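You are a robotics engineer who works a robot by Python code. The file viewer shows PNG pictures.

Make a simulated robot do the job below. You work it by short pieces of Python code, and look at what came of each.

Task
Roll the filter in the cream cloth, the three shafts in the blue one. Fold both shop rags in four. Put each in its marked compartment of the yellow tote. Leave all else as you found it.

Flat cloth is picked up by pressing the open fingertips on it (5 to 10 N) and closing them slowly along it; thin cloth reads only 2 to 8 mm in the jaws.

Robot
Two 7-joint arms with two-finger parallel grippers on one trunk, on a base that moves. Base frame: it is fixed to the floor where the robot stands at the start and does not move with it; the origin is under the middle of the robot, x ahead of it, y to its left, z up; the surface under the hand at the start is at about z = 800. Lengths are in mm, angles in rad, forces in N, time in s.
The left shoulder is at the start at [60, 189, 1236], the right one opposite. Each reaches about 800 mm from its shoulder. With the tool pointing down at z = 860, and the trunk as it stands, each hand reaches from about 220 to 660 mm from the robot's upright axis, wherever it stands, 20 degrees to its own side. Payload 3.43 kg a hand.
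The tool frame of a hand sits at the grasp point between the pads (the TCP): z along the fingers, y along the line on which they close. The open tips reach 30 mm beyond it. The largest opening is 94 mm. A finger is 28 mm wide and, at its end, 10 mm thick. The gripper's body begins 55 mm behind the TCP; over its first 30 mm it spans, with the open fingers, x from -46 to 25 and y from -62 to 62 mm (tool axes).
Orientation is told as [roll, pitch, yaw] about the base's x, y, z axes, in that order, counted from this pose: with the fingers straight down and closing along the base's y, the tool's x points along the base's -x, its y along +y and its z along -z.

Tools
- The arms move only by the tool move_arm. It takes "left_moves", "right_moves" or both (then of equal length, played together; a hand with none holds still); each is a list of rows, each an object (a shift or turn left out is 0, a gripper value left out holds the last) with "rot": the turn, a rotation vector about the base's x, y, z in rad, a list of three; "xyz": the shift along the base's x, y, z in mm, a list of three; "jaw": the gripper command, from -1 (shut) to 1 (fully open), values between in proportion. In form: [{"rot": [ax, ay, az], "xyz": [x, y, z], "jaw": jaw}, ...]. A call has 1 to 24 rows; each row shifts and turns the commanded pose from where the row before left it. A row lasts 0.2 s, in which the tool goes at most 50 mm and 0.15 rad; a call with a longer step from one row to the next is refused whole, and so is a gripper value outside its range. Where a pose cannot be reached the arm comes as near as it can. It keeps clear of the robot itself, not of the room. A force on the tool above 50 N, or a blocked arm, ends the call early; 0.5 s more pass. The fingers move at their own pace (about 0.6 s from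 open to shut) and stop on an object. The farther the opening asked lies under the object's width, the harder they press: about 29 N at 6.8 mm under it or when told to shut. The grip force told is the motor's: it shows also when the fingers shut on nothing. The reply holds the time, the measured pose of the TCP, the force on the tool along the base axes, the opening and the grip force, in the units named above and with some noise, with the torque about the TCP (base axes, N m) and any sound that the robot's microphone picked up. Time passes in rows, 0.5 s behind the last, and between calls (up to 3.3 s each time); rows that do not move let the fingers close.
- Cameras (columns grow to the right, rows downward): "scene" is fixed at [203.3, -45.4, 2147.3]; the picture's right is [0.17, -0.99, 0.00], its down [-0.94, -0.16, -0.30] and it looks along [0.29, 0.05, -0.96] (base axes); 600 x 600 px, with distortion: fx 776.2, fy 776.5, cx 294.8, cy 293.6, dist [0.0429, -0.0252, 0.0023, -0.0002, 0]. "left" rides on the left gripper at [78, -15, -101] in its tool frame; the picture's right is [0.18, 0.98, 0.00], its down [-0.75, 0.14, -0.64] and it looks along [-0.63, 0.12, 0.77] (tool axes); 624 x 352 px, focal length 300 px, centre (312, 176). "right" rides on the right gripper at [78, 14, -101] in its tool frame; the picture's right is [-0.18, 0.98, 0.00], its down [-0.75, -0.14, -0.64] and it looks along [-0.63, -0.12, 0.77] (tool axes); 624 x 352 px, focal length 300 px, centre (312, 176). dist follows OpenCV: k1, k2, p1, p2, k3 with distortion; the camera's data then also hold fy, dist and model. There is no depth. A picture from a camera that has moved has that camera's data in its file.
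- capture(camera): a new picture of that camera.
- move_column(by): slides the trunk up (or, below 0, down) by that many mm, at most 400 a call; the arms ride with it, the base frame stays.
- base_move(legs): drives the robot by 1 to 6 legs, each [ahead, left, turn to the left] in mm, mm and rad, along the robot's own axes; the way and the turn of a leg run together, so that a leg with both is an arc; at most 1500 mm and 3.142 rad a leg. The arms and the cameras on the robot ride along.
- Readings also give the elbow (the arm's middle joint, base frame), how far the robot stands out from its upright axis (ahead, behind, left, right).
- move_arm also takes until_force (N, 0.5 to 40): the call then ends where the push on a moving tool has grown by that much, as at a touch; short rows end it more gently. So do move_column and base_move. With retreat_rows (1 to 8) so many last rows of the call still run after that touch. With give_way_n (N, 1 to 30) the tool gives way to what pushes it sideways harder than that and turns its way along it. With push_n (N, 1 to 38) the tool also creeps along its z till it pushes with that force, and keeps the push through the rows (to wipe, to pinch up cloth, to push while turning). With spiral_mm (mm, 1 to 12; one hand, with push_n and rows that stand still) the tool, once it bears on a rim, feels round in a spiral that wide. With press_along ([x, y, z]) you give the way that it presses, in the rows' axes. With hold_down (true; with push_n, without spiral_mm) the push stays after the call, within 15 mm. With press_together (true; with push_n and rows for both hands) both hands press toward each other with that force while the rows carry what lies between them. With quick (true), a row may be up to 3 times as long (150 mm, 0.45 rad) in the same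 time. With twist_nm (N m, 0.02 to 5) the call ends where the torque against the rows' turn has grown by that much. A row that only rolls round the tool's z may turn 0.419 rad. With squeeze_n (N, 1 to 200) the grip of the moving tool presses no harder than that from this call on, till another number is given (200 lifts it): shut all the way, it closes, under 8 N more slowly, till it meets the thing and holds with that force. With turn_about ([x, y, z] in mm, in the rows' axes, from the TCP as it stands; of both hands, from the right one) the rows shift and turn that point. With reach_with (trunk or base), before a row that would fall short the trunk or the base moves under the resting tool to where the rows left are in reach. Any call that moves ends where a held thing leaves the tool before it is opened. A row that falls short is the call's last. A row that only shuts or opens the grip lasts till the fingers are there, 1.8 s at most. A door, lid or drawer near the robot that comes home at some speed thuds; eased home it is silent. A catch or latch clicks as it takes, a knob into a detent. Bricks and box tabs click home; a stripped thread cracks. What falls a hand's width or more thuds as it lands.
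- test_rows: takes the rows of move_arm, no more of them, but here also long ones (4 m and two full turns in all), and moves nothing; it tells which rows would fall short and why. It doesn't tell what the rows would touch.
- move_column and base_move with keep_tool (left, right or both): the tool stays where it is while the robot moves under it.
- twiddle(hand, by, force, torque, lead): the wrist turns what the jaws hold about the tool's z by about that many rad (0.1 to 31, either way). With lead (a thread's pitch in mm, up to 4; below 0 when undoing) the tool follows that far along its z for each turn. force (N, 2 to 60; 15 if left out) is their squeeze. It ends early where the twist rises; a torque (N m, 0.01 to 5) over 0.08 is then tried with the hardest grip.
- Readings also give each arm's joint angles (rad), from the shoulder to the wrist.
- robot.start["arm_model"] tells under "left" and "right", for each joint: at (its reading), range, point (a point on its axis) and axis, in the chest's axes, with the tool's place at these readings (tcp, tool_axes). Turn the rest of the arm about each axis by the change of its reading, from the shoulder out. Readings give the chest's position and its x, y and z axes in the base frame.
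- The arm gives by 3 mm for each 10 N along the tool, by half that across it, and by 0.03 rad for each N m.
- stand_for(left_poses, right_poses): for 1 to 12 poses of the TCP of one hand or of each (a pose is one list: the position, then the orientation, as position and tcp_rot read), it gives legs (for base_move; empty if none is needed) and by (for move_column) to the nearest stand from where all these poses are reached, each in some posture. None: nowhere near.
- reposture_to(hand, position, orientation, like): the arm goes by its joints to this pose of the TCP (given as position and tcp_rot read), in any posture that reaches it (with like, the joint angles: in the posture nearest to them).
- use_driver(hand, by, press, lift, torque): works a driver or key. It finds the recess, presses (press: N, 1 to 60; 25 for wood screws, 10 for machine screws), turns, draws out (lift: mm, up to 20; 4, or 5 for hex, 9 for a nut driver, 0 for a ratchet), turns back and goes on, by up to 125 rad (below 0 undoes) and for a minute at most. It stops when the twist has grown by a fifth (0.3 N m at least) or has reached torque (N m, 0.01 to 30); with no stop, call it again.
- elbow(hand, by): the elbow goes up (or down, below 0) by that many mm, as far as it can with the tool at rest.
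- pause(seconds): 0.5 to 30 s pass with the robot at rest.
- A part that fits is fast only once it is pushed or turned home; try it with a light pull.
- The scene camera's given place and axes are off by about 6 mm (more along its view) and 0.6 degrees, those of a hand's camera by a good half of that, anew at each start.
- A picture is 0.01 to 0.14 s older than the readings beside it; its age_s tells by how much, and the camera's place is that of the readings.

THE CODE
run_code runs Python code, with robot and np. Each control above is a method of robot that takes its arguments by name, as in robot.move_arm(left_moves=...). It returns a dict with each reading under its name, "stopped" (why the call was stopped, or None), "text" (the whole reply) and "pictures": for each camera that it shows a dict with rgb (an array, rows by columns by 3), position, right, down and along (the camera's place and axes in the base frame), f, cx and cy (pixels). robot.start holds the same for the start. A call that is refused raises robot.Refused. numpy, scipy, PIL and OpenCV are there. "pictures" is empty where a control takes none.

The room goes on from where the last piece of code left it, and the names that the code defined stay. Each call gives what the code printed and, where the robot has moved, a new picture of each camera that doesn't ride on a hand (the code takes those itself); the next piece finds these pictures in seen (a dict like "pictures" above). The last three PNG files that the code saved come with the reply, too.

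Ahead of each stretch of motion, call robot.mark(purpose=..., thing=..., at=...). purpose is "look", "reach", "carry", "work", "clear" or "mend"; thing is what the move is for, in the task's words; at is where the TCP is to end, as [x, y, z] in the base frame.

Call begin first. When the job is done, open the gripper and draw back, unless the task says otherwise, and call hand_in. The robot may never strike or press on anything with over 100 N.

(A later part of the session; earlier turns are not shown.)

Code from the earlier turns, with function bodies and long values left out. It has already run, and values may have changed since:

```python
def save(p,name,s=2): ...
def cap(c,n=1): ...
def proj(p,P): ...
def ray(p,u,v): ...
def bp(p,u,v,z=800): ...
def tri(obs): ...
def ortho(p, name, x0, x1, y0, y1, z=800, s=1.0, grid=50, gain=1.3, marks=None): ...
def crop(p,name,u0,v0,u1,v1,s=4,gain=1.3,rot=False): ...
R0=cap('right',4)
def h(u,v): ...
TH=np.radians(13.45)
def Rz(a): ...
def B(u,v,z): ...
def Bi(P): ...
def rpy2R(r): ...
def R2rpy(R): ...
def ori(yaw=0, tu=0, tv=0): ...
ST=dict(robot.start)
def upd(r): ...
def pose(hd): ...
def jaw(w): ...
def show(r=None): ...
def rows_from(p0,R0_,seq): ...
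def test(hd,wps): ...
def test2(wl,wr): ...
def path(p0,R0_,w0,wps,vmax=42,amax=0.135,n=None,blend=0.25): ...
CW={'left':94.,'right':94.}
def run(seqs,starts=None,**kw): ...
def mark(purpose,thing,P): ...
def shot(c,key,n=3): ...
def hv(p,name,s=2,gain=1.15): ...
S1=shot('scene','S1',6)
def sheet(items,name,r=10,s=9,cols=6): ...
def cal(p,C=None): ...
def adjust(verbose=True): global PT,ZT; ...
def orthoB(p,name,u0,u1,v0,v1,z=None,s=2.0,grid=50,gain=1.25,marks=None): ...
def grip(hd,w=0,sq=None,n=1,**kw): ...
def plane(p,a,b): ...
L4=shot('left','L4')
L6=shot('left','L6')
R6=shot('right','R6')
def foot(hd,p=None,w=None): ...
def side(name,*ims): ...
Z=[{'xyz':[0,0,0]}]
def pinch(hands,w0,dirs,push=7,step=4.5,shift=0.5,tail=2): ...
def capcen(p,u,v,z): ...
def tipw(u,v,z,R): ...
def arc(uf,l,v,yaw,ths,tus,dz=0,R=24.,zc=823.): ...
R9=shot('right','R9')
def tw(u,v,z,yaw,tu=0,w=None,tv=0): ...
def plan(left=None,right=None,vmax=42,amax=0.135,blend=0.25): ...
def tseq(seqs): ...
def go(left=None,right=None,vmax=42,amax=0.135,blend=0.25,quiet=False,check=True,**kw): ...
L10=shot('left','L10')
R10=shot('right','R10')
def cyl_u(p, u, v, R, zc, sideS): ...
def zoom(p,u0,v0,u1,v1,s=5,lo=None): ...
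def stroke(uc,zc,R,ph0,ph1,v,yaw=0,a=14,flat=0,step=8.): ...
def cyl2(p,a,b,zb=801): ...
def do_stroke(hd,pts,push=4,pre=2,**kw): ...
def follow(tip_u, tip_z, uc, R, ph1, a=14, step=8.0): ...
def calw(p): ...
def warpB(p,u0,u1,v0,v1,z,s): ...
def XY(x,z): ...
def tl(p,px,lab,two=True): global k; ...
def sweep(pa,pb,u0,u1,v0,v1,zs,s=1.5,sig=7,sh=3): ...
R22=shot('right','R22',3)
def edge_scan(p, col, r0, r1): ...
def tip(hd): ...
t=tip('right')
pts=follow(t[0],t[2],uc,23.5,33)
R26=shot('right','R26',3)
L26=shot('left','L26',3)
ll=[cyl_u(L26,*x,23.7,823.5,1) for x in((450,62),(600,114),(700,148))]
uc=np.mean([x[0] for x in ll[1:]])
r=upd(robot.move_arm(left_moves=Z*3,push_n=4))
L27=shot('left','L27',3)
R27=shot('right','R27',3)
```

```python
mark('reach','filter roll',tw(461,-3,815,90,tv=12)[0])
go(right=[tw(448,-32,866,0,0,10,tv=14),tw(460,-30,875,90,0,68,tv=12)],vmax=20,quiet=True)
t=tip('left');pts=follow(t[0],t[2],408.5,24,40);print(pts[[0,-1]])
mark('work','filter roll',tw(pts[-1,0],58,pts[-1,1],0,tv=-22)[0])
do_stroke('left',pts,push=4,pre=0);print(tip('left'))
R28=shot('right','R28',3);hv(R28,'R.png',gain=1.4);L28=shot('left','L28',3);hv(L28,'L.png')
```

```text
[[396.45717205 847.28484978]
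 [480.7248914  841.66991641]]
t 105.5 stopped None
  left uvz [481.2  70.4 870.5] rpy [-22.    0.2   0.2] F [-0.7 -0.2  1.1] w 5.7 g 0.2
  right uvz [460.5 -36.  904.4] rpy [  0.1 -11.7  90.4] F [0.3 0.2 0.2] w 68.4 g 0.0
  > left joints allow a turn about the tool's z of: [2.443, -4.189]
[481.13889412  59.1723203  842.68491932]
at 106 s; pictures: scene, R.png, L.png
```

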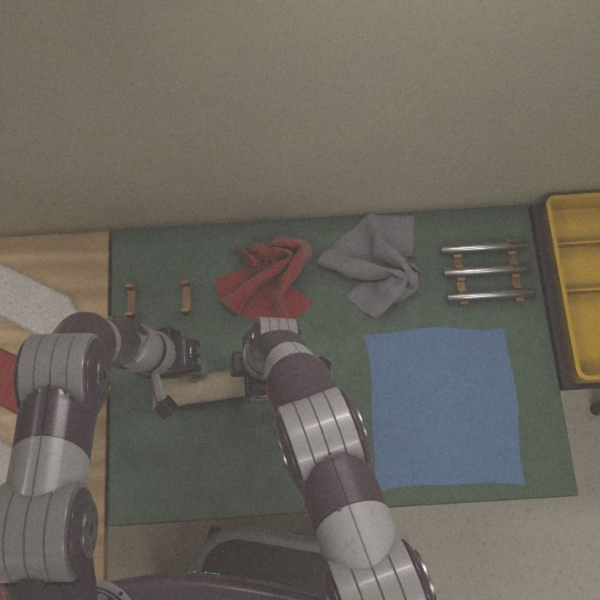

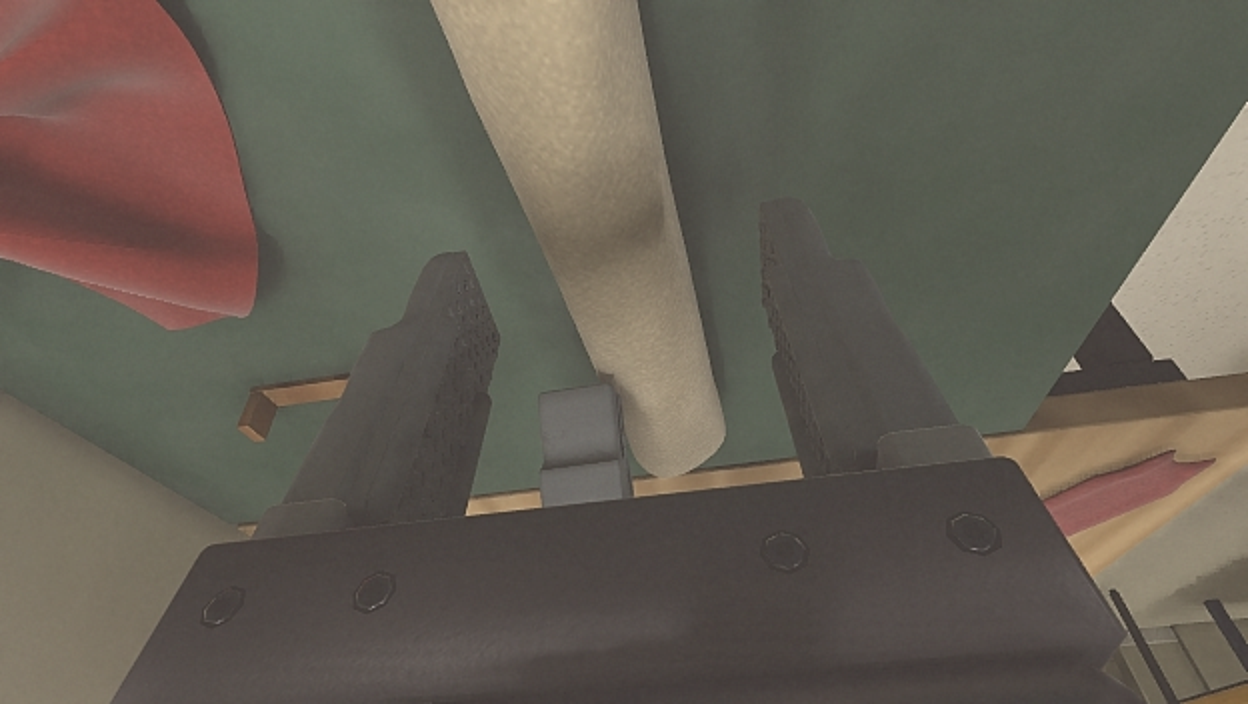

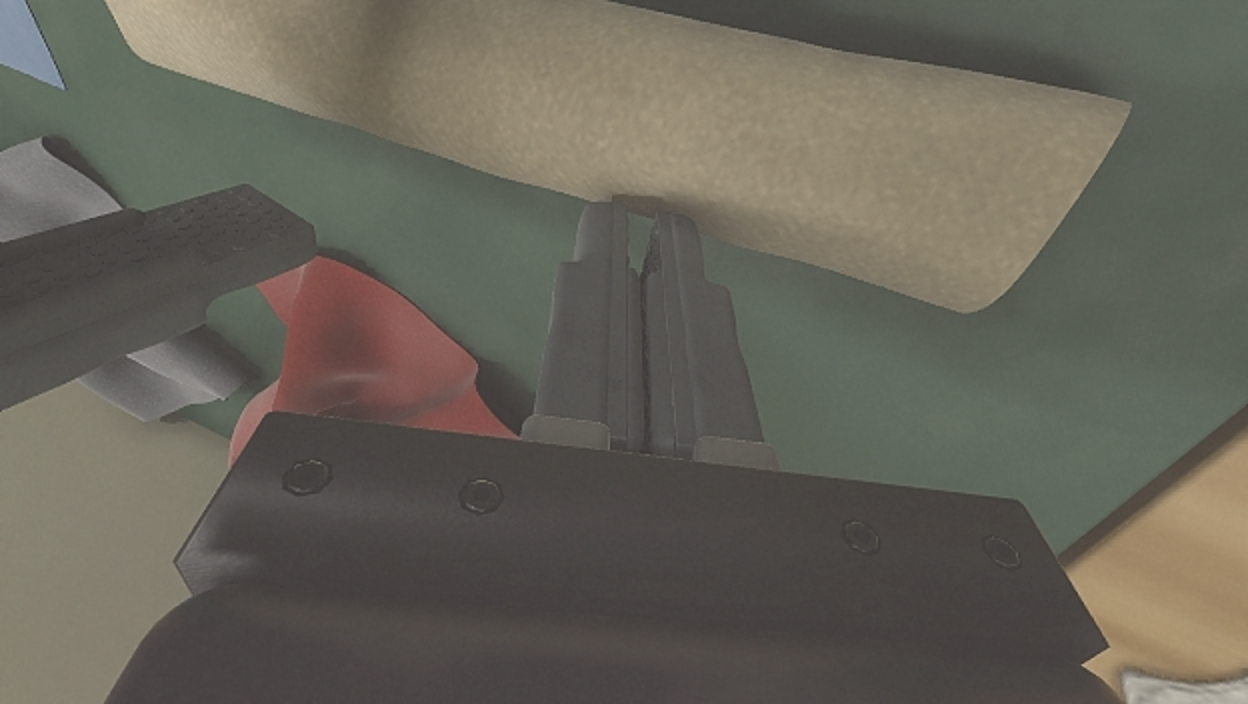

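```python
print([cyl_u(R28,*x,24,825,1) for x in((642,20),(668,180),(700,330))],[cyl_u(R28,*x,24,825,-1) for x in((443,20),(520,200),(580,340))])
a=[cyl_u(R28,*x,24,825,1) for x in((642,20),(668,180),(700,330))];b=[cyl_u(R28,*x,24,825,-1) for x in((443,20),(520,200),(580,340))]
pp=np.array(a+b);k=np.polyfit(pp[:,1],pp[:,0],1);print(k,np.degrees(-np.arctan(k[0])))
yw=90+np.degrees(-np.arctan(k[0]));ug=np.polyval(k,-3)
mark('reach','filter roll',tw(ug,-3,813,yw,tv=12)[0])
go(right=[tw(ug,-14,850,yw,0,66,tv=12),tw(ug,-4,813,yw,0,64,tv=12)],vmax=14)
grip('right',0,22)
R29=shot('right','R29',3);hv(R29,'R.png',gain=1.4);L29=shot('left','L29',3);hv(L29,'L.png')
```

```text
[(np.float64(471.0), np.float64(-67.0)), (np.float64(469.8), np.float64(-20.0)), (np.float64(465.0), np.float64(52.0))] [(np.float64(470.0), np.float64(-76.0)), (np.float64(467.5), np.float64(-22.0)), (np.float64(464.3), np.float64(48.0))]
[-4.79686124e-02  4.67253778e+02] 2.7462939351185054
t 107.2 stopped None
  left uvz [480.9  70.3 870.8] rpy [-22.    0.1   0.2] F [-0.9 -0.4  1. ] w 5.7 g 0.0
  right uvz [467.8 -10.1 842.5] rpy [ -0.3 -12.1  92.5] F [0.2 0.1 0.2] w 65.5 g 0.1
  > right joints allow a turn about the tool's z of: [4.712, -1.396]
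t 108.6 stopped None
  left uvz [481.1  70.1 871.2] rpy [-22.    0.    0.2] F [ 0.4 -0.5  1.8] w 5.7 g 0.0
  right uvz [467.5 -10.5 842.8] rpy [ -0.2 -12.2  92.7] F [-1.6  0.6  0.4] w 46.0 g 20.1
  > right joints allow a turn about the tool's z of: [4.712, -1.396]
at 109 s; pictures: scene, R.png, L.png
```

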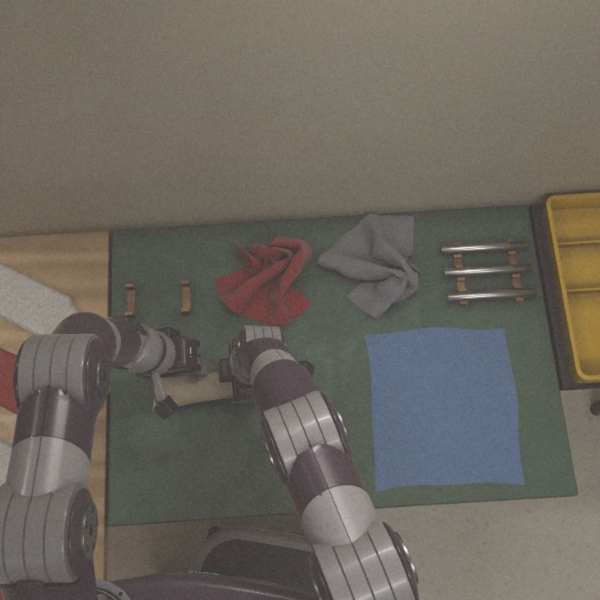

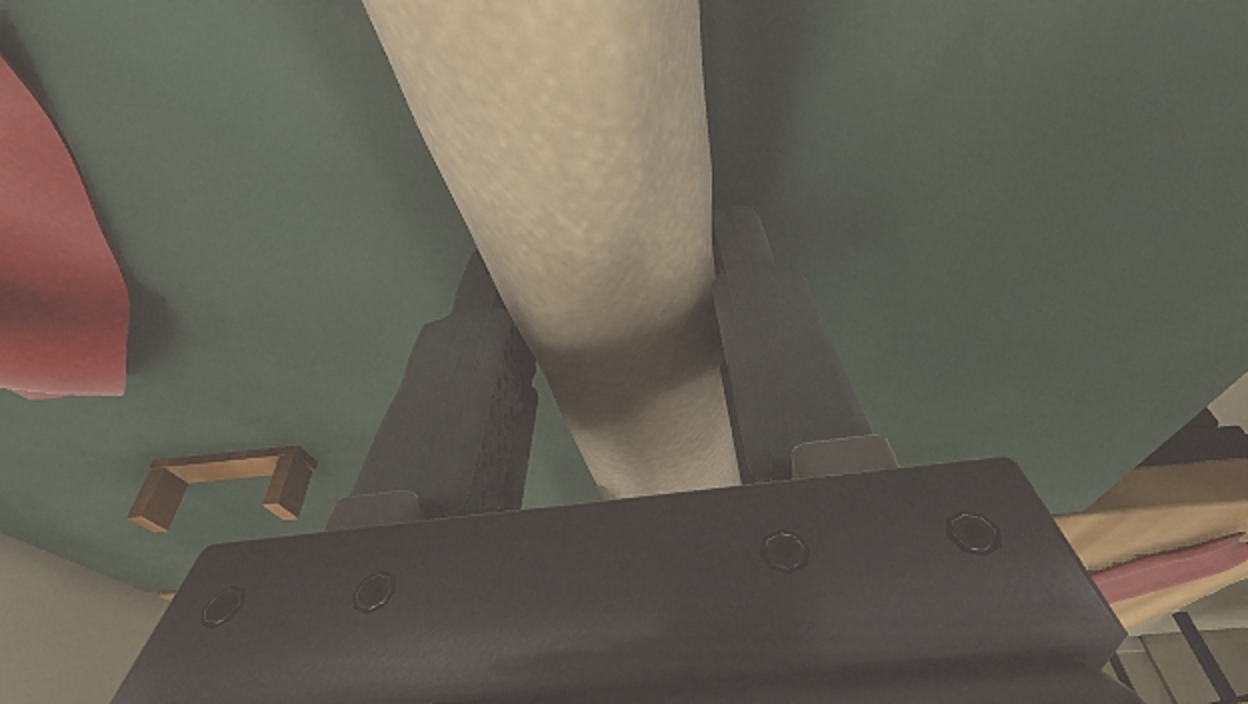

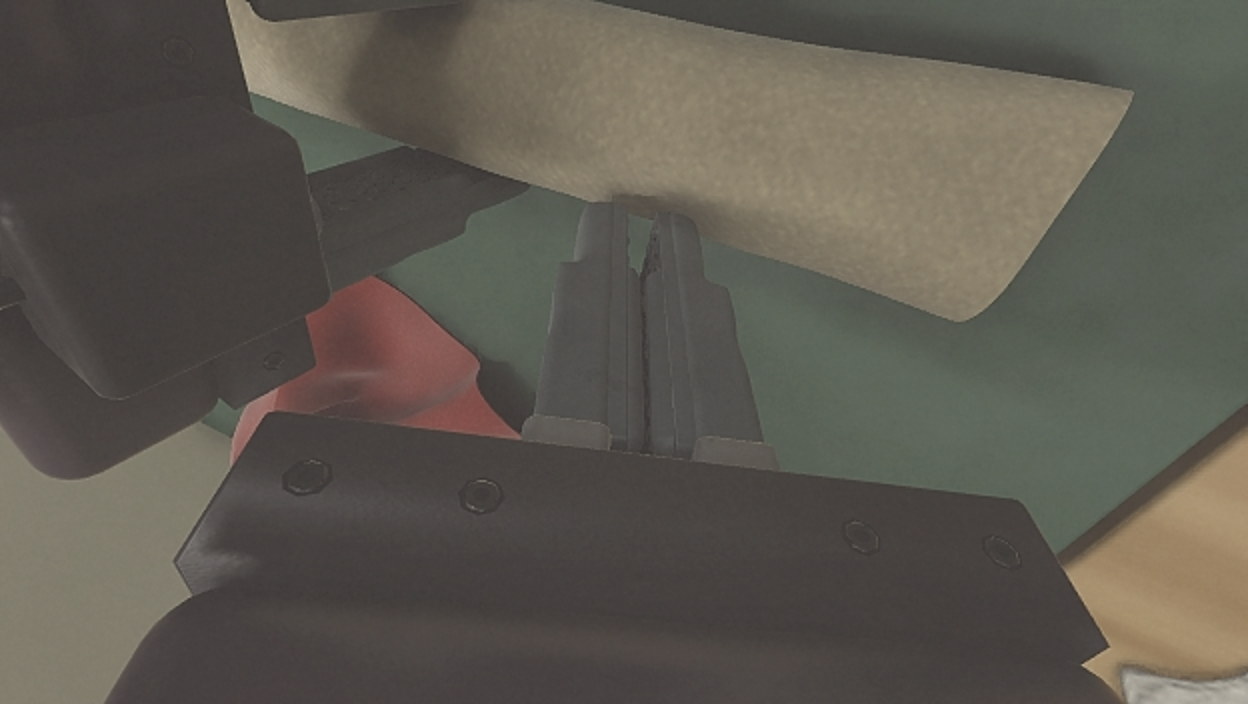

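```python
def mirror(p):
    q=dict(p);M=np.array([1,-1,1.]);y0=-4.1
    q['position']=p['position']*M+[0,2*y0,0]
    for k in('right','down','along'): q[k]=p[k]*M
    return q
print('col foot',tri([(calw(L6),*h(217,71)),(mirror(calw(R6)),*h(947,116))]))
for z in (200,250,300): print(z,'base front L6',bp(calw(L6),*h(400,188),z).round(),'R6',bp(calw(R6),*h(800,160),z).round(),bp(calw(R6),*h(950,167),z).round(),'scene',bp(cal(S1),*h(560,1060),z).round(),bp(cal(S1),*h(722,1170),z).round(),bp(cal(S1),*h(392,1120),z).round())
print('cab caster',Bi(bp(calw(L6),*h(140,440),0)).round(),Bi(bp(calw(L6),*h(177,503),0)).round(),Bi(bp(calw(L10),*h(8,222),0)).round(),Bi(bp(calw(L10),*h(182,280),0)).round())
print('cart caster',Bi(bp(cal(S1),*h(1195,810),0)).round())
side('z.png',zoom(R0,0,0,200,330,3,20),zoom(R6,380,0,624,300,3,20))
side('z2.png',zoom(L6,0,0,230,300,3,20),zoom(L4,0,120,120,352,4,20))
print(robot.stand_for(right_poses=[list(B(u,-730,z))+list(R2rpy(ori(90))) for u,z in((730,830),(730,980),(500,830))]+[list(B(695,-468,830))+list(R2rpy(ori(90))),list(B(300,-430,830))+list(R2rpy(ori(90)))],left_poses=[list(B(300,-280,830))+list(R2rpy(ori(-90)))])['text'])
```

```text
col foot (array([-109.31734378, -145.81133256,  214.3245152 ]), [array([ 2.1, -0.1]), array([1.6, 0.8])])
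200 base front L6 [ 104. -215.  200.] R6 [ 53. 204. 200.] [-142.  202.  200.] scene [230.   9. 200.] [ 142. -198.  200.] [131. 192. 200.]
250 base front L6 [ 113. -186.  250.] R6 [ 69. 186. 250.] [-112.  184.  250.] scene [229.   8. 250.] [ 144. -194.  250.] [133. 186. 250.]
300 base front L6 [ 122. -156.  300.] R6 [ 86. 168. 300.] [-83. 166. 300.] scene [228.   6. 300.] [ 145. -190.  300.] [135. 180. 300.]
cab caster [ -659. -1122.     0.] [ -645. -1377.     0.] [-1280. -1090.    -0.] [ -788. -1109.     0.]
cart caster [ 501. -930.    0.]
legs: [[375.0, -750.0, 0.0], [0.0, 0.0, 1.047]]
by: -100.0
at 109 s; pictures: scene, z.png, z2.png
```

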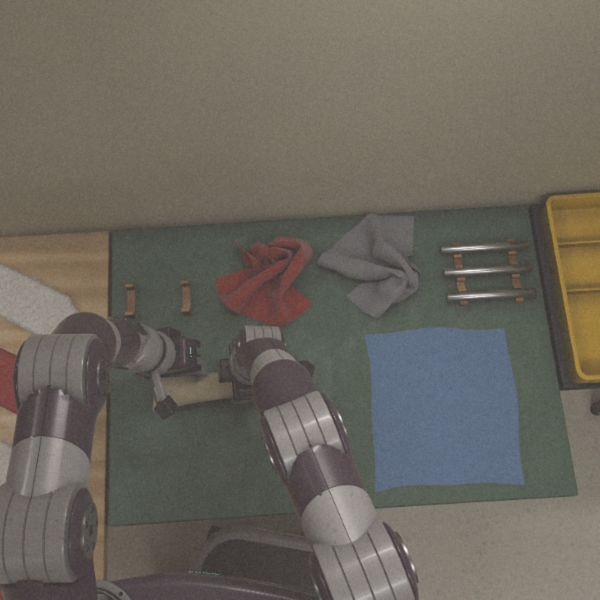

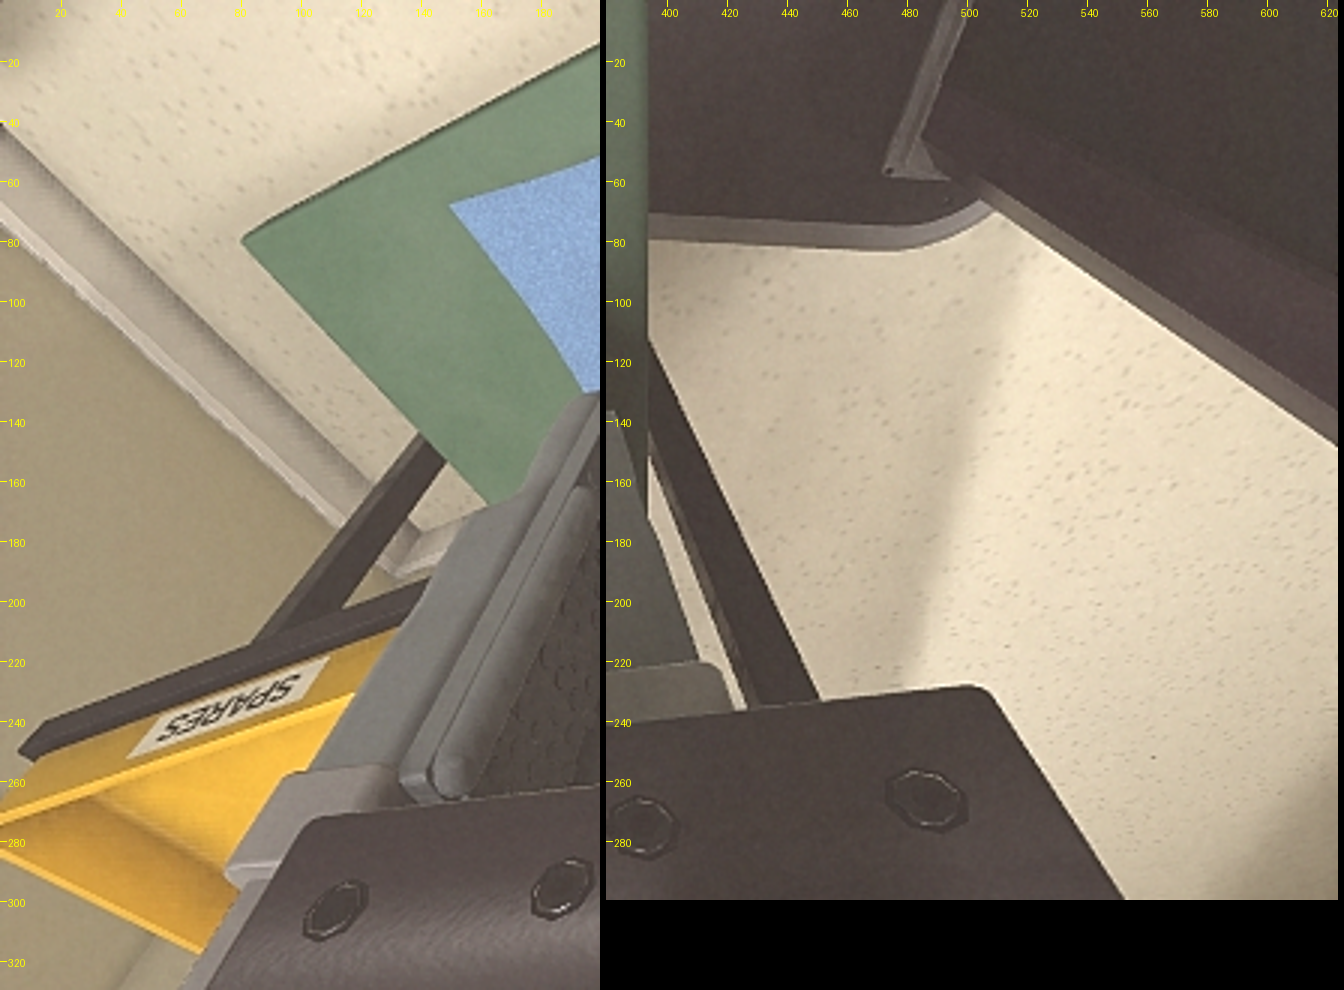

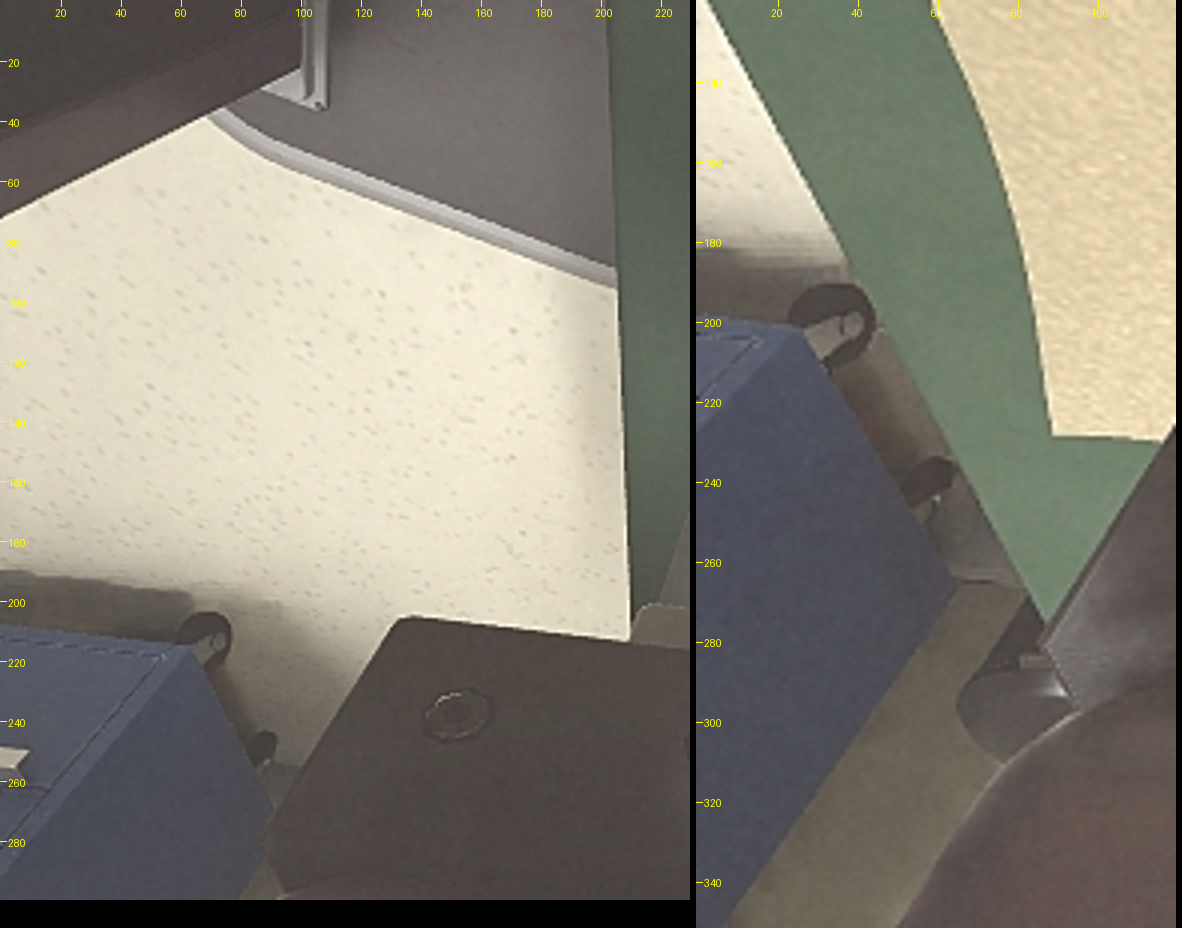

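```python
def az(p,u,v):
    q=calw(p);c=Bi(q['position']);d=Bi(ray(q,*h(u,v)));return c[:2],d[:2]/np.linalg.norm(d[:2])
def isect(ls):
    A=sum(np.eye(2)-np.outer(d,d) for c,d in ls);b=sum((np.eye(2)-np.outer(d,d))@c for c,d in ls);return np.linalg.solve(A,b)
ls=[az(R6,850,350),az(R9,925,410),az(R10,940,408),az(R28,1135,335),az(R22,1130,305)]
print(isect(ls).round(),[(c.round(),d.round(2)) for c,d in ls])
# tote geometry from scene + R0 + L0
for z in(820,850,880,900):
    print(z,'NL rim',Bi(bp(calw(S1),577.5,379,z)).round(),'FL rim',Bi(bp(calw(S1),546,197,z)).round(),'R0 rim near',Bi(bp(calw(R0),200/2,236,z)).round(),Bi(bp(calw(R0),2,273,z)).round())
for z in(740,770,800):
    print(z,'cart NL',Bi(bp(calw(S1),560,390,z)).round(),'R0 cart near',Bi(bp(calw(R0),100,210,z)).round(),Bi(bp(calw(R0),7,250,z)).round())
```

```text
[126. 261.] [(array([ 271., -138.]), array([-0.36,  0.93])), (array([ 347., -138.]), array([-0.49,  0.87])), (array([ 450., -138.]), array([-0.58,  0.81])), (array([ 439., -130.]), array([-0.64,  0.77])), (array([439., -56.]), array([-0.72,  0.7 ]))]
820 NL rim [ 428. -584.  820.] FL rim [ 770. -586.  820.] R0 rim near [ 435. -732.  820.] [ 441. -986.  820.]
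850 NL rim [ 423. -572.  850.] FL rim [ 757. -575.  850.] R0 rim near [ 414. -687.  850.] [ 420. -918.  850.]
880 NL rim [ 417. -561.  880.] FL rim [ 744. -564.  880.] R0 rim near [ 394. -643.  880.] [ 399. -849.  880.]
900 NL rim [ 414. -554.  900.] FL rim [ 735. -556.  900.] R0 rim near [ 380. -613.  900.] [ 385. -803.  900.]
740 cart NL [ 425. -578.  740.] R0 cart near [ 433. -790.  740.] [  444. -1073.   740.]
770 cart NL [ 420. -568.  770.] R0 cart near [ 417. -750.  770.] [  427. -1011.   770.]
800 cart NL [ 415. -558.  800.] R0 cart near [ 401. -710.  800.] [ 410. -950.  800.]
at 109 s; pictures: none, as the robot has not moved
```

```python
def base_clear(u,v,psi):
    # clearance of the rounded base from the bench outline (u>=238, v>=-560), cart (u>=405) and left table leg
    pts=np.array([(238,x) for x in np.arange(-560,230,10.)]+[(x,-560) for x in np.arange(238,420,10.)]+[(405,x) for x in np.arange(-950,-560,10.)]+[(105,240)])
    d=(pts-[u,v])@np.array([[np.cos(psi),-np.sin(psi)],[np.sin(psi),np.cos(psi)]])
    q=np.abs(d)-[150,120];return (np.linalg.norm(np.maximum(q,0),axis=1)+np.minimum(q.max(1),0)-80).min()
def shoulders(u,v,psi):
    R=np.array([[np.cos(psi),-np.sin(psi)],[np.sin(psi),np.cos(psi)]]);return np.array([u,v])+R@[60,189],np.array([u,v])+R@[60,-189]
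best=[]
for ps in range(0,61,5):
    bb=None
    for v in range(-900,-400,10):
        for u in range(200,-80,-5):
            if base_clear(u,v,np.radians(ps))>=12: break
        sl,sr=shoulders(u,v,np.radians(ps))
        ds=[np.linalg.norm(sr-p) for p in([697,-468],[720,-740],[545,-355])]+[np.linalg.norm(sl-p) for p in([520,-300],)]
        if bb is None or max(ds)<bb[0]: bb=(max(ds),ps,u,v,np.round(ds),sl.round(),sr.round())
    print(bb)
print(ST['robot x, y, heading'])
```

```text
(np.float64(669.9149199711856), 0, -5, -470, array([670., 670., 577., 465.]), array([  55., -281.]), array([  55., -659.]))
(np.float64(664.4692338991375), 5, -15, -470, array([662., 664., 568., 492.]), array([  28., -276.]), array([  61., -653.]))
(np.float64(658.5089526689009), 10, -25, -480, array([657., 659., 565., 519.]), array([   1., -283.]), array([  67., -656.]))
(np.float64(648.4574443370806), 15, -30, -490, array([648., 648., 557., 541.]), array([ -21., -292.]), array([  77., -657.]))
(np.float64(644.3436393414817), 20, -40, -500, array([644., 644., 554., 568.]), array([ -48., -302.]), array([  81., -657.]))
(np.float64(636.3240427813131), 25, -45, -510, array([636., 636., 546., 591.]), array([ -70., -313.]), array([  89., -656.]))
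(np.float64(624.5327816487095), 30, -45, -520, array([624., 625., 535., 608.]), array([ -88., -326.]), array([ 101., -654.]))
(np.float64(611.25659820911), 35, 40, -700, array([611., 529., 581., 579.]), array([ -19., -511.]), array([ 198., -820.]))
(np.float64(593.9752748403221), 40, 80, -750, array([594., 487., 583., 580.]), array([   4., -567.]), array([ 247., -856.]))
(np.float64(581.897570532263), 45, 115, -780, array([572., 449., 575., 582.]), array([  24., -604.]), array([ 291., -871.]))
(np.float64(594.9298872215589), 50, 120, -780, array([552., 432., 556., 595.]), array([  14., -613.]), array([ 303., -856.]))
(np.float64(607.9582241298904), 55, 125, -780, array([533., 418., 536., 608.]), array([   5., -622.]), array([ 314., -839.]))
(np.float64(620.8763176091662), 60, 130, -780, array([515., 405., 517., 621.]), array([  -4., -634.]), array([ 324., -823.]))
[0.7, -4.1, -0.002]
at 109 s; pictures: none, as the robot has not moved
```

```python
CW['right']=0
wl=[tw(482,75,875,0,0,10,tv=-22),tw(478,170,915,-25,0,24,tv=-8),tw(470,255,935,-70,0,34,tv=0)]
p,R=pose('right')
wr=[(p,R,None),(p+[0,0,4],R,None),tw(466,-20,880,91,tv=12),tw(470,-130,945,90,tv=12),tw(490,-360,965,90,tv=12)]
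sq=plan(left=wl,right=wr,vmax=35);print(tseq(sq))
mark('clear','filter roll',wl[-1][0])
go(left=wl[:1],vmax=20,quiet=True)
mark('carry','filter roll',wr[-1][0])
go(left=wl[1:],right=wr[2:],vmax=35)
print(ST['left_joint angles'],ST['right_joint angles'])
R30=shot('right','R30',3);hv(R30,'R.png',gain=1.4);L30=shot('left','L30',3);hv(L30,'L.png')
```

```text
every row is in reach
t 112.9 stopped None
  left uvz [470.1 255.3 965.4] rpy [  0.1   0.1 -70.1] F [-0.  -0.2 -0.3] w 32.5 g 0.0
  right uvz [ 490.3 -367.2  993.6] rpy [ -0.2 -11.9  90.3] F [ 0.5  0.1 -0.4] w 46.0 g 20.1
  > left joints allow a turn about the tool's z of: [1.571, -4.363]
  > right joints allow a turn about the tool's z of: [5.061, -0.873]
[0.464, 0.557, 0.562, 1.641, -0.005, 0.379, -1.45] [0.187, 0.915, 0.387, 0.967, 0.232, 0.967, -2.138]
at 113 s; pictures: scene, R.png, L.png
```

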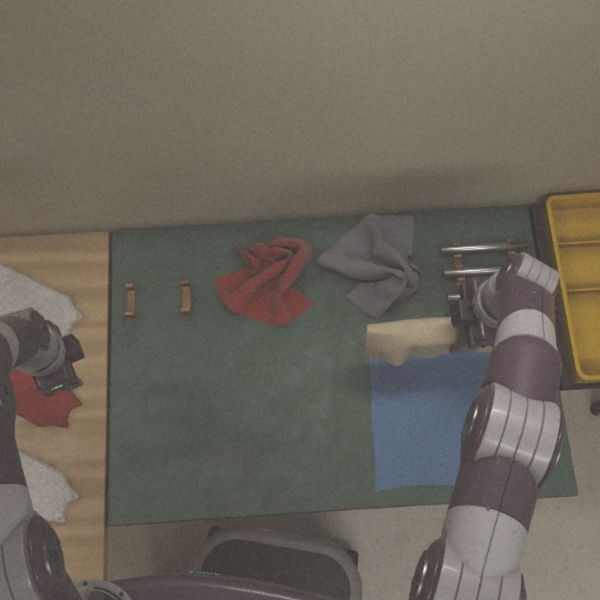

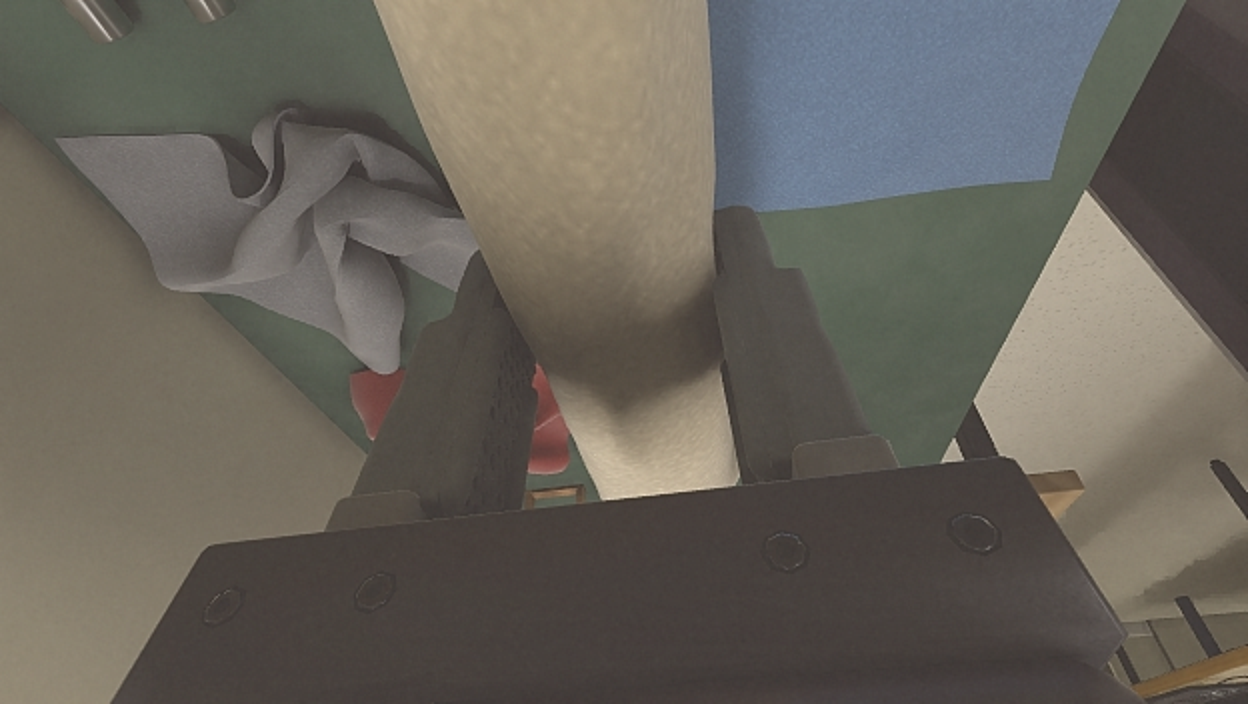

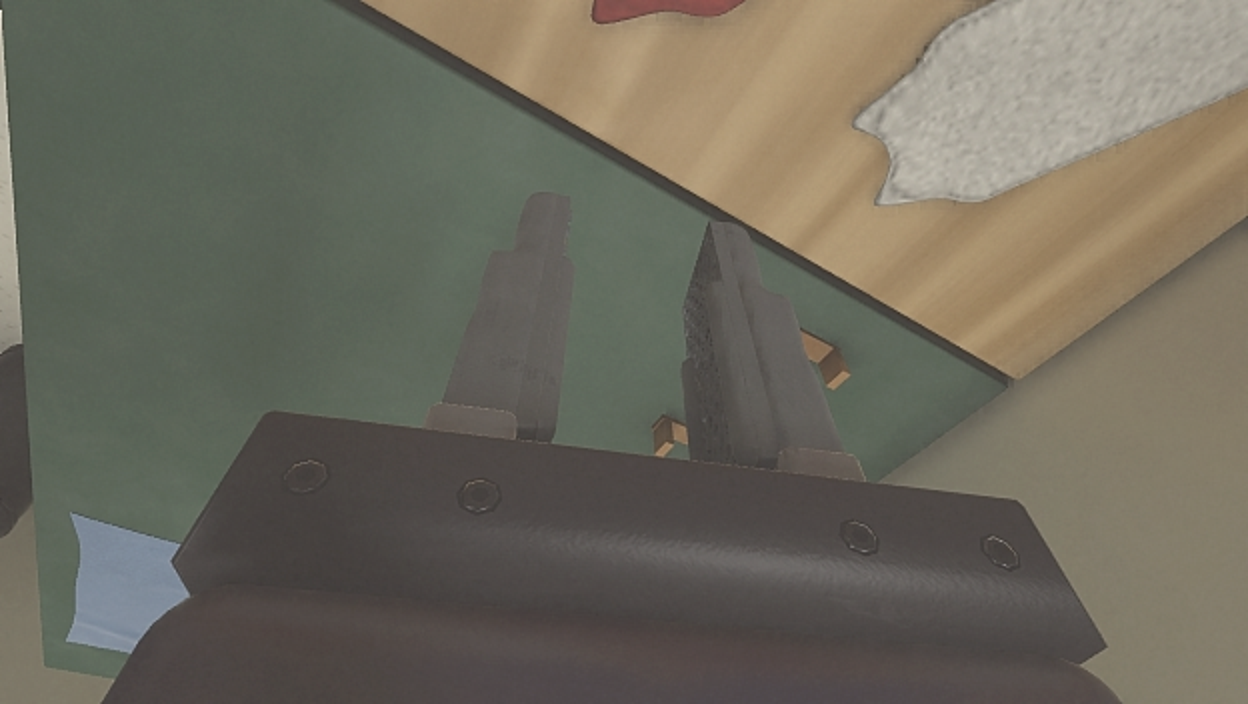

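```python
def leg_to(u,v,psi):
    x,y,hd=ST['robot x, y, heading'];T=B(u,v,0)[:2];th=TH+np.radians(psi)-hd
    d=(Rz(-hd)@np.r_[T-[x,y],0])
    w=Rz(-th/2)@d*((th/2)/np.sin(th/2) if abs(th)>1e-4 else 1)
    cl=[]
    for s in np.linspace(0,1,21):
        a=th*s;q=Rz(hd)@Rz(a/2)@w*s*(np.sin(a/2)/(a/2) if abs(a)>1e-5 else 1)+[x,y,0];q=Bi(q)
        cl.append(base_clear(q[0],q[1],hd+a-TH))
    return [float(w[0]),float(w[1]),float(th)],np.round(cl)
def where():
    x,y,hd=ST['robot x, y, heading'];print('base uv',Bi([x,y,0]).round(1)[:2],'psi',round(np.degrees(hd-TH),1),'chest z',ST['chest position'][2])
lg,cl=leg_to(-6,-480,0);print(lg,cl)
mark('carry','filter roll',B(556,-723,993))
r=upd(robot.base_move(legs=[lg]));show(r);where()
R31=shot('right','R31',4);hv(R31,'R.png',gain=1.4);L31=shot('left','L31',3);hv(L31,'L.png')
```

```text
[50.62755552369245, -474.302919374825, 0.23674678439323732] [-16. -12.  -8.  -5.  -1.   1.   4.   7.   9.  11.  12.  14.  15.  15.
  16.  16.  16.  16.  16.  15.  14.]
t 116.0 stopped None
  left uvz [ 393.5 -103.3  964.8] rpy [  0.    0.1 -55.7] F [-0.1  0.3 -0.4] w 32.5 g 0.0
  right uvz [ 568.4 -700.5  993.9] rpy [ -0.2 -11.8 104.8] F [ 0.4  0.  -0.3] w 46.0 g 20.4
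base uv [   4.7 -468.4] psi 1.2 chest z 1237.0
at 116 s; pictures: scene, R.png, L.png
```

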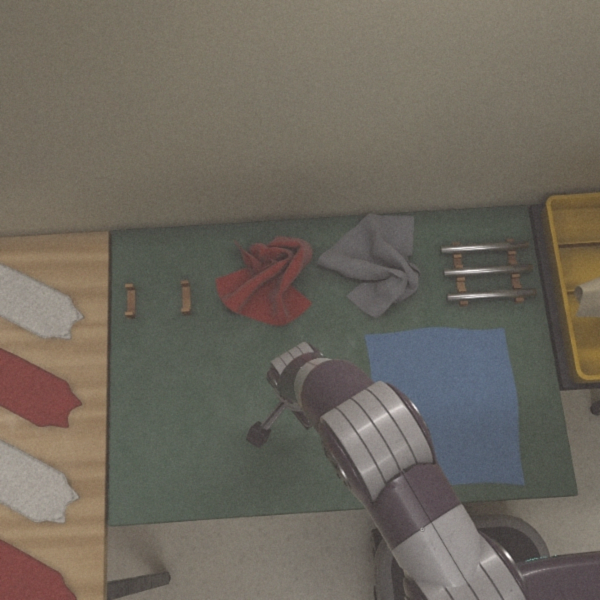

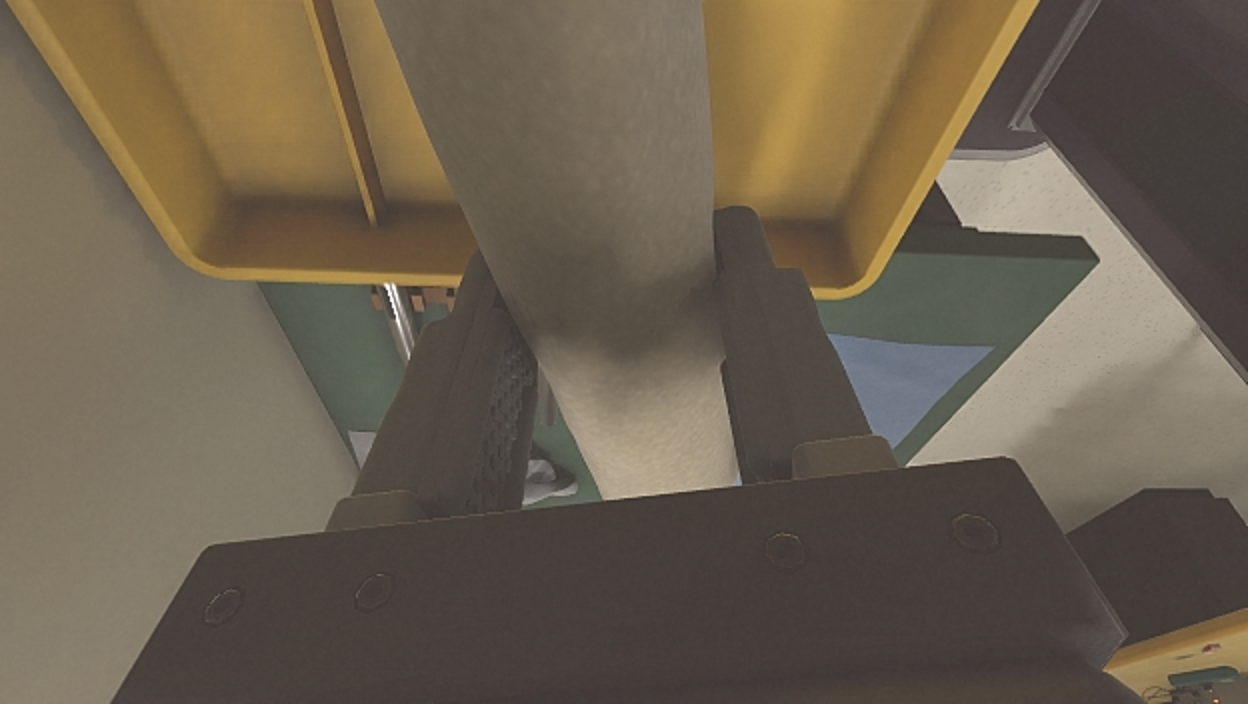

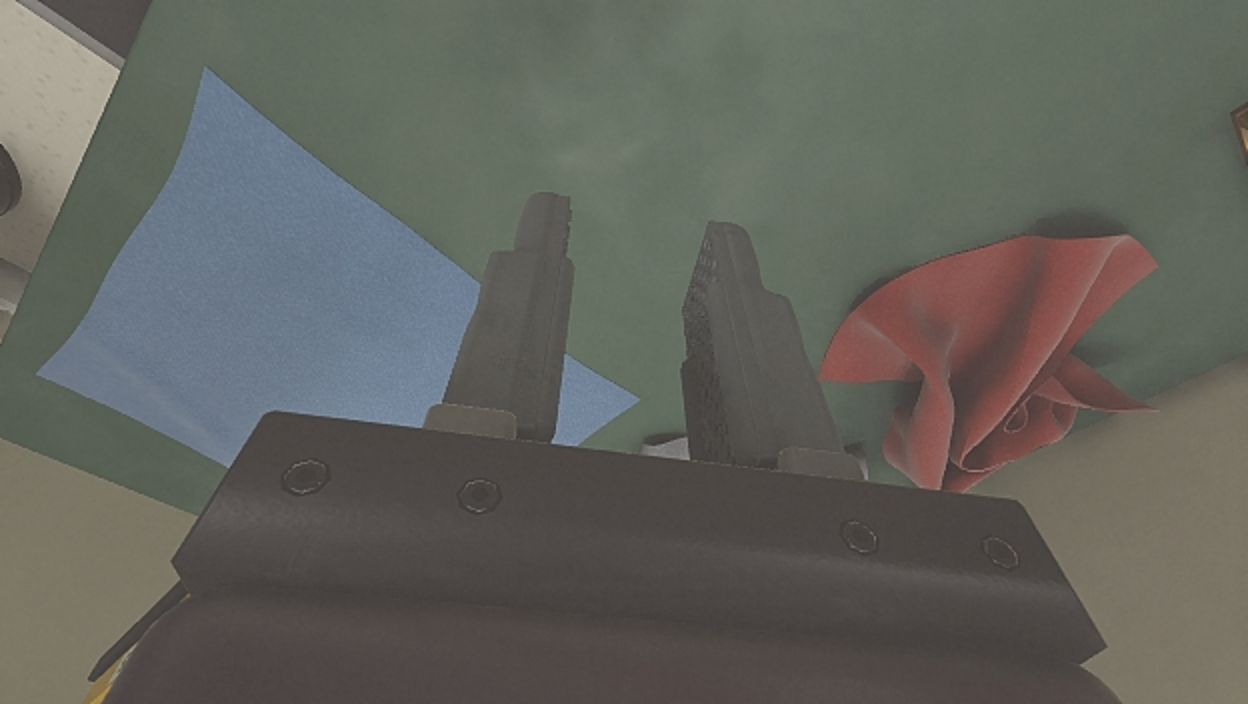

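```python
S8=shot('scene','S8',6)
R31=shot('right','R31',8)
print('blueNR',Bi(bp(calw(R31),*h(995,347),800)).round(),Bi(bp(calw(L31),*h(36,374),800)).round(),Bi(bp(calw(S8),525,485,800)).round(),'matNR',Bi(bp(calw(R31),*h(1099,260),799)).round())
print('blueNL',Bi(bp(calw(L31),*h(205,66),800)).round(),'FL',Bi(bp(calw(L31),*h(641,400),800)).round())
for n,a,b in[('rim FL',(546.3,198),(192,262)),('rim NL',(578,378.5),(868,285)),('div1 top',(559,245),(372,224))]:
    X,e=tri([(calw(S8),*a),(calw(R31),*h(*b))]);print(n,Bi(X).round(),e)
side('z.png',zoom(S8,525,180,600,410,5,40),zoom(R31,0,0,260,200,4,30))
side('z2.png',zoom(R31,350,0,624,260,4,20))
```

```text
blueNR [ 266. -487.  800.] [ 258. -470.  800.] [ 260. -472.  800.] matNR [ 247. -571.  799.]
blueNL [ 263. -222.  800.] FL [ 530. -229.  800.]
rim FL [ 760. -579.  840.] [array([ 0.1, -0.5]), array([ 1. , -0.1])]
rim NL [ 420. -580.  842.] [array([2.7, 3. ]), array([-6.1,  1.9])]
div1 top [ 674. -593.  822.] [array([-0. , -0.5]), array([ 0.9, -0.1])]
at 116 s; pictures: z.png, z2.png
```

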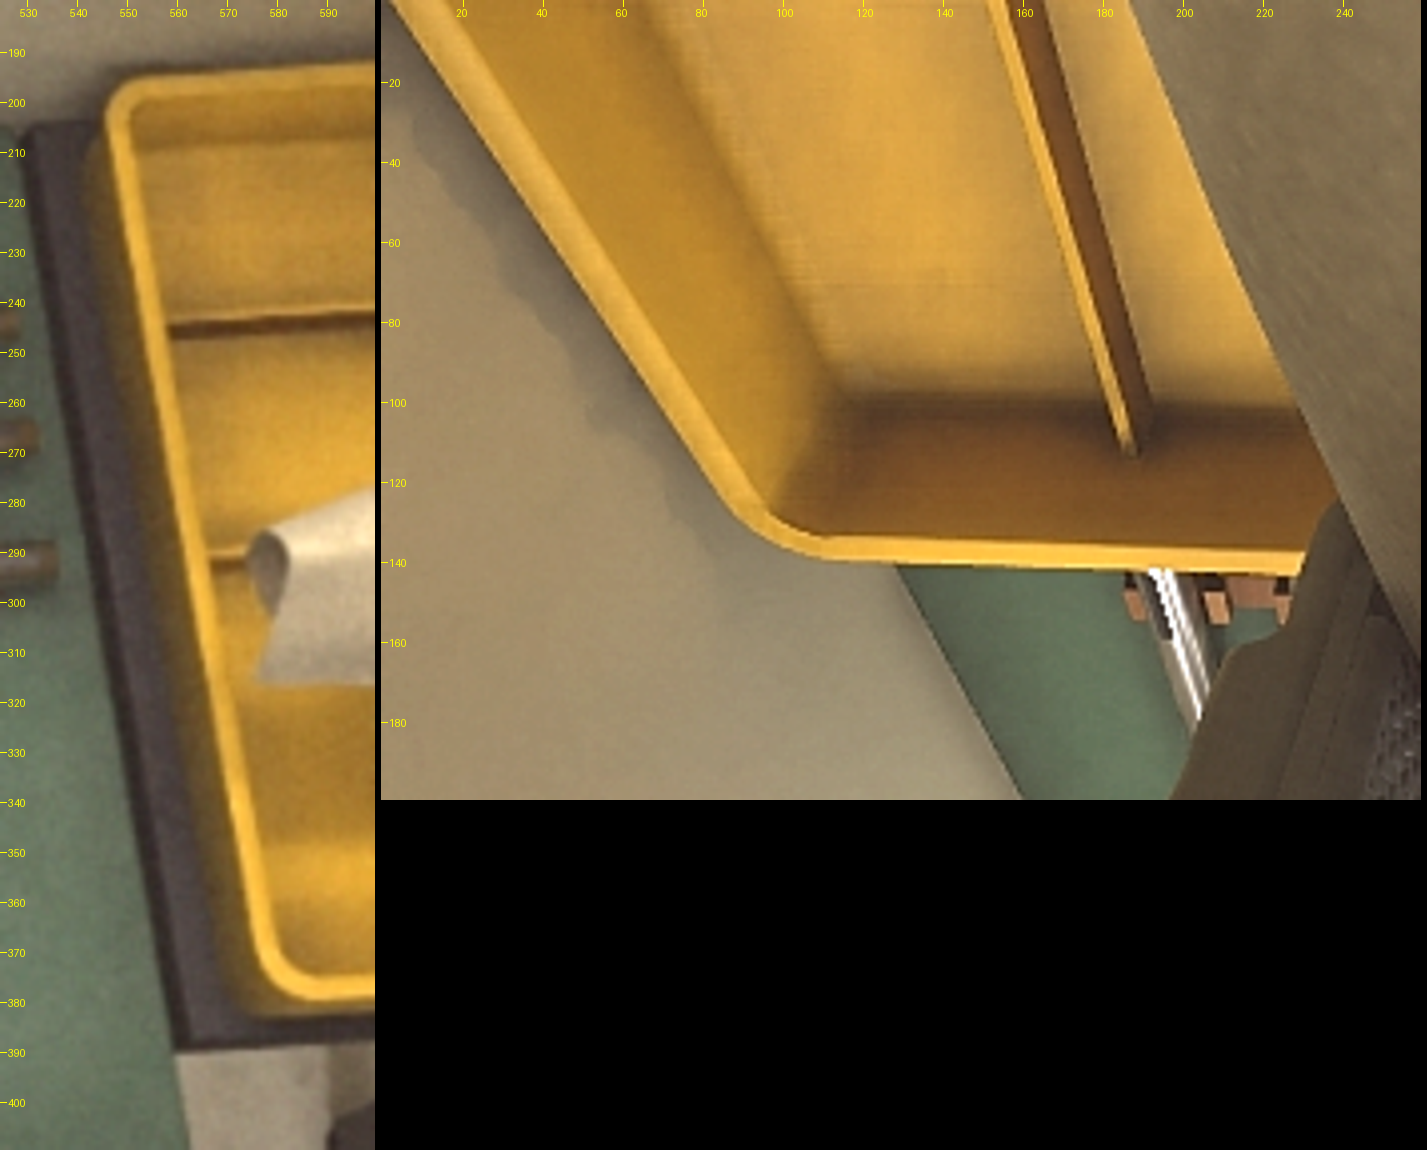

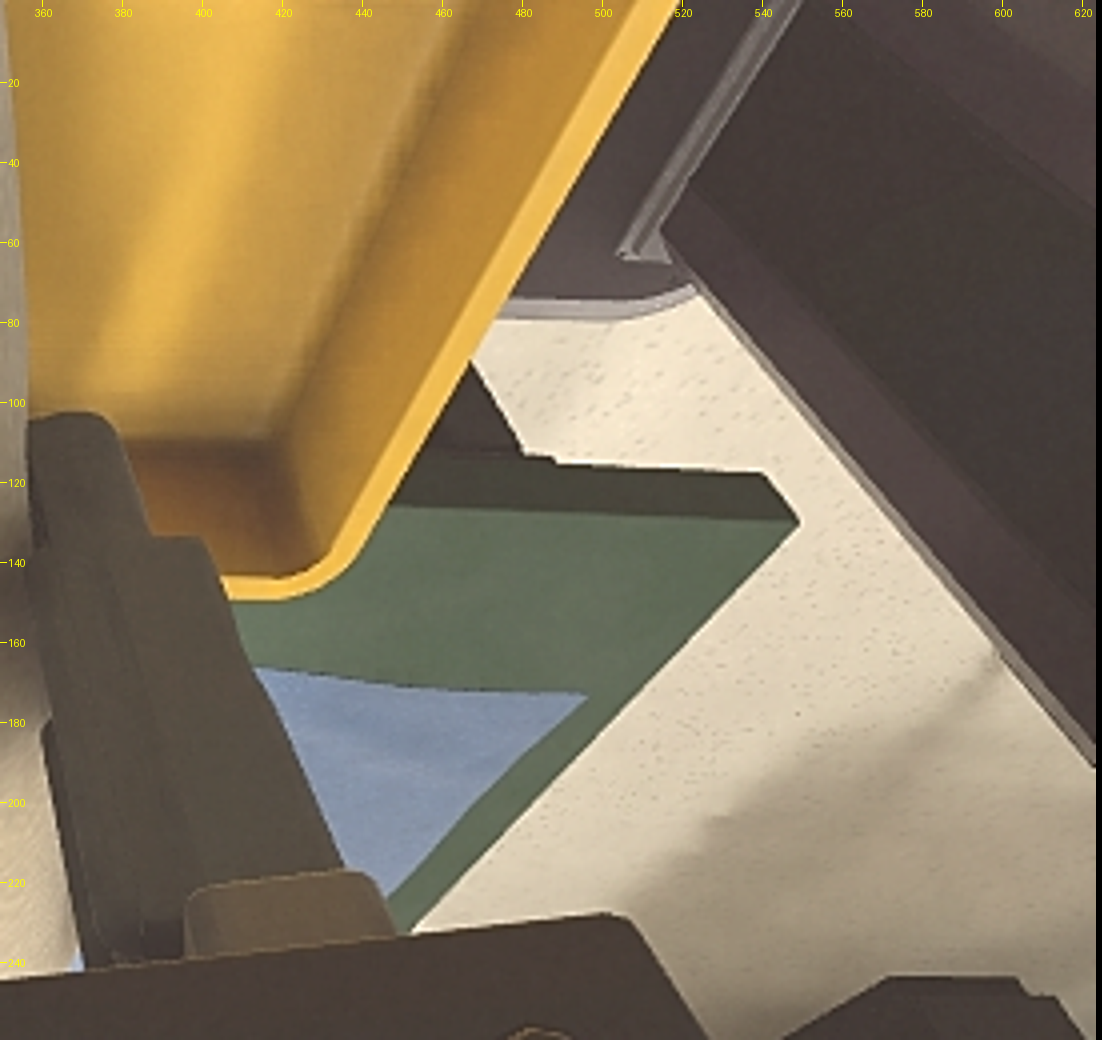

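```python
def bpv(p,u,v,vv):
    q=calw(p);c=Bi(q['position']);d=Bi(ray(q,u,v));return (c+(vv-c[1])/d[1]*d).round()
print('leg',[bpv(R31,480,112,x) for x in(-560,-530,-500)],[bpv(R31,467,89,x) for x in(-560,-530,-500)],bpv(R31,540,117,-568))
w=[tw(480,-850,960,90,tv=12)]
mark('look','yellow tote',w[-1][0])
go(right=w,vmax=35)
R32=shot('right','R32',6);hv(R32,'R.png',gain=1.4)
orthoB(R32,'o.png',380,800,-950,-540,z=785,s=2.2,grid=50)
```

```text
leg [array([ 314., -560.,  756.]), array([ 282., -530.,  716.]), array([ 249., -500.,  676.])] [array([ 313., -560.,  703.]), array([ 280., -530.,  657.]), array([ 248., -500.,  610.])] [ 242. -568.  771.]
t 118.7 stopped None
  left uvz [ 394.  -105.3  965.4] rpy [  0.1   0.2 -55.7] F [ 0.1 -0.1 -0.2] w 32.5 g 0.0
  right uvz [ 479.8 -857.4  989.4] rpy [ -0.3 -12.1  90. ] F [-0.1  0.1 -0.3] w 46.0 g 20.5
  > right joints allow a turn about the tool's z of: [5.236, -0.698]
at 119 s; pictures: scene, R.png, o.png
```

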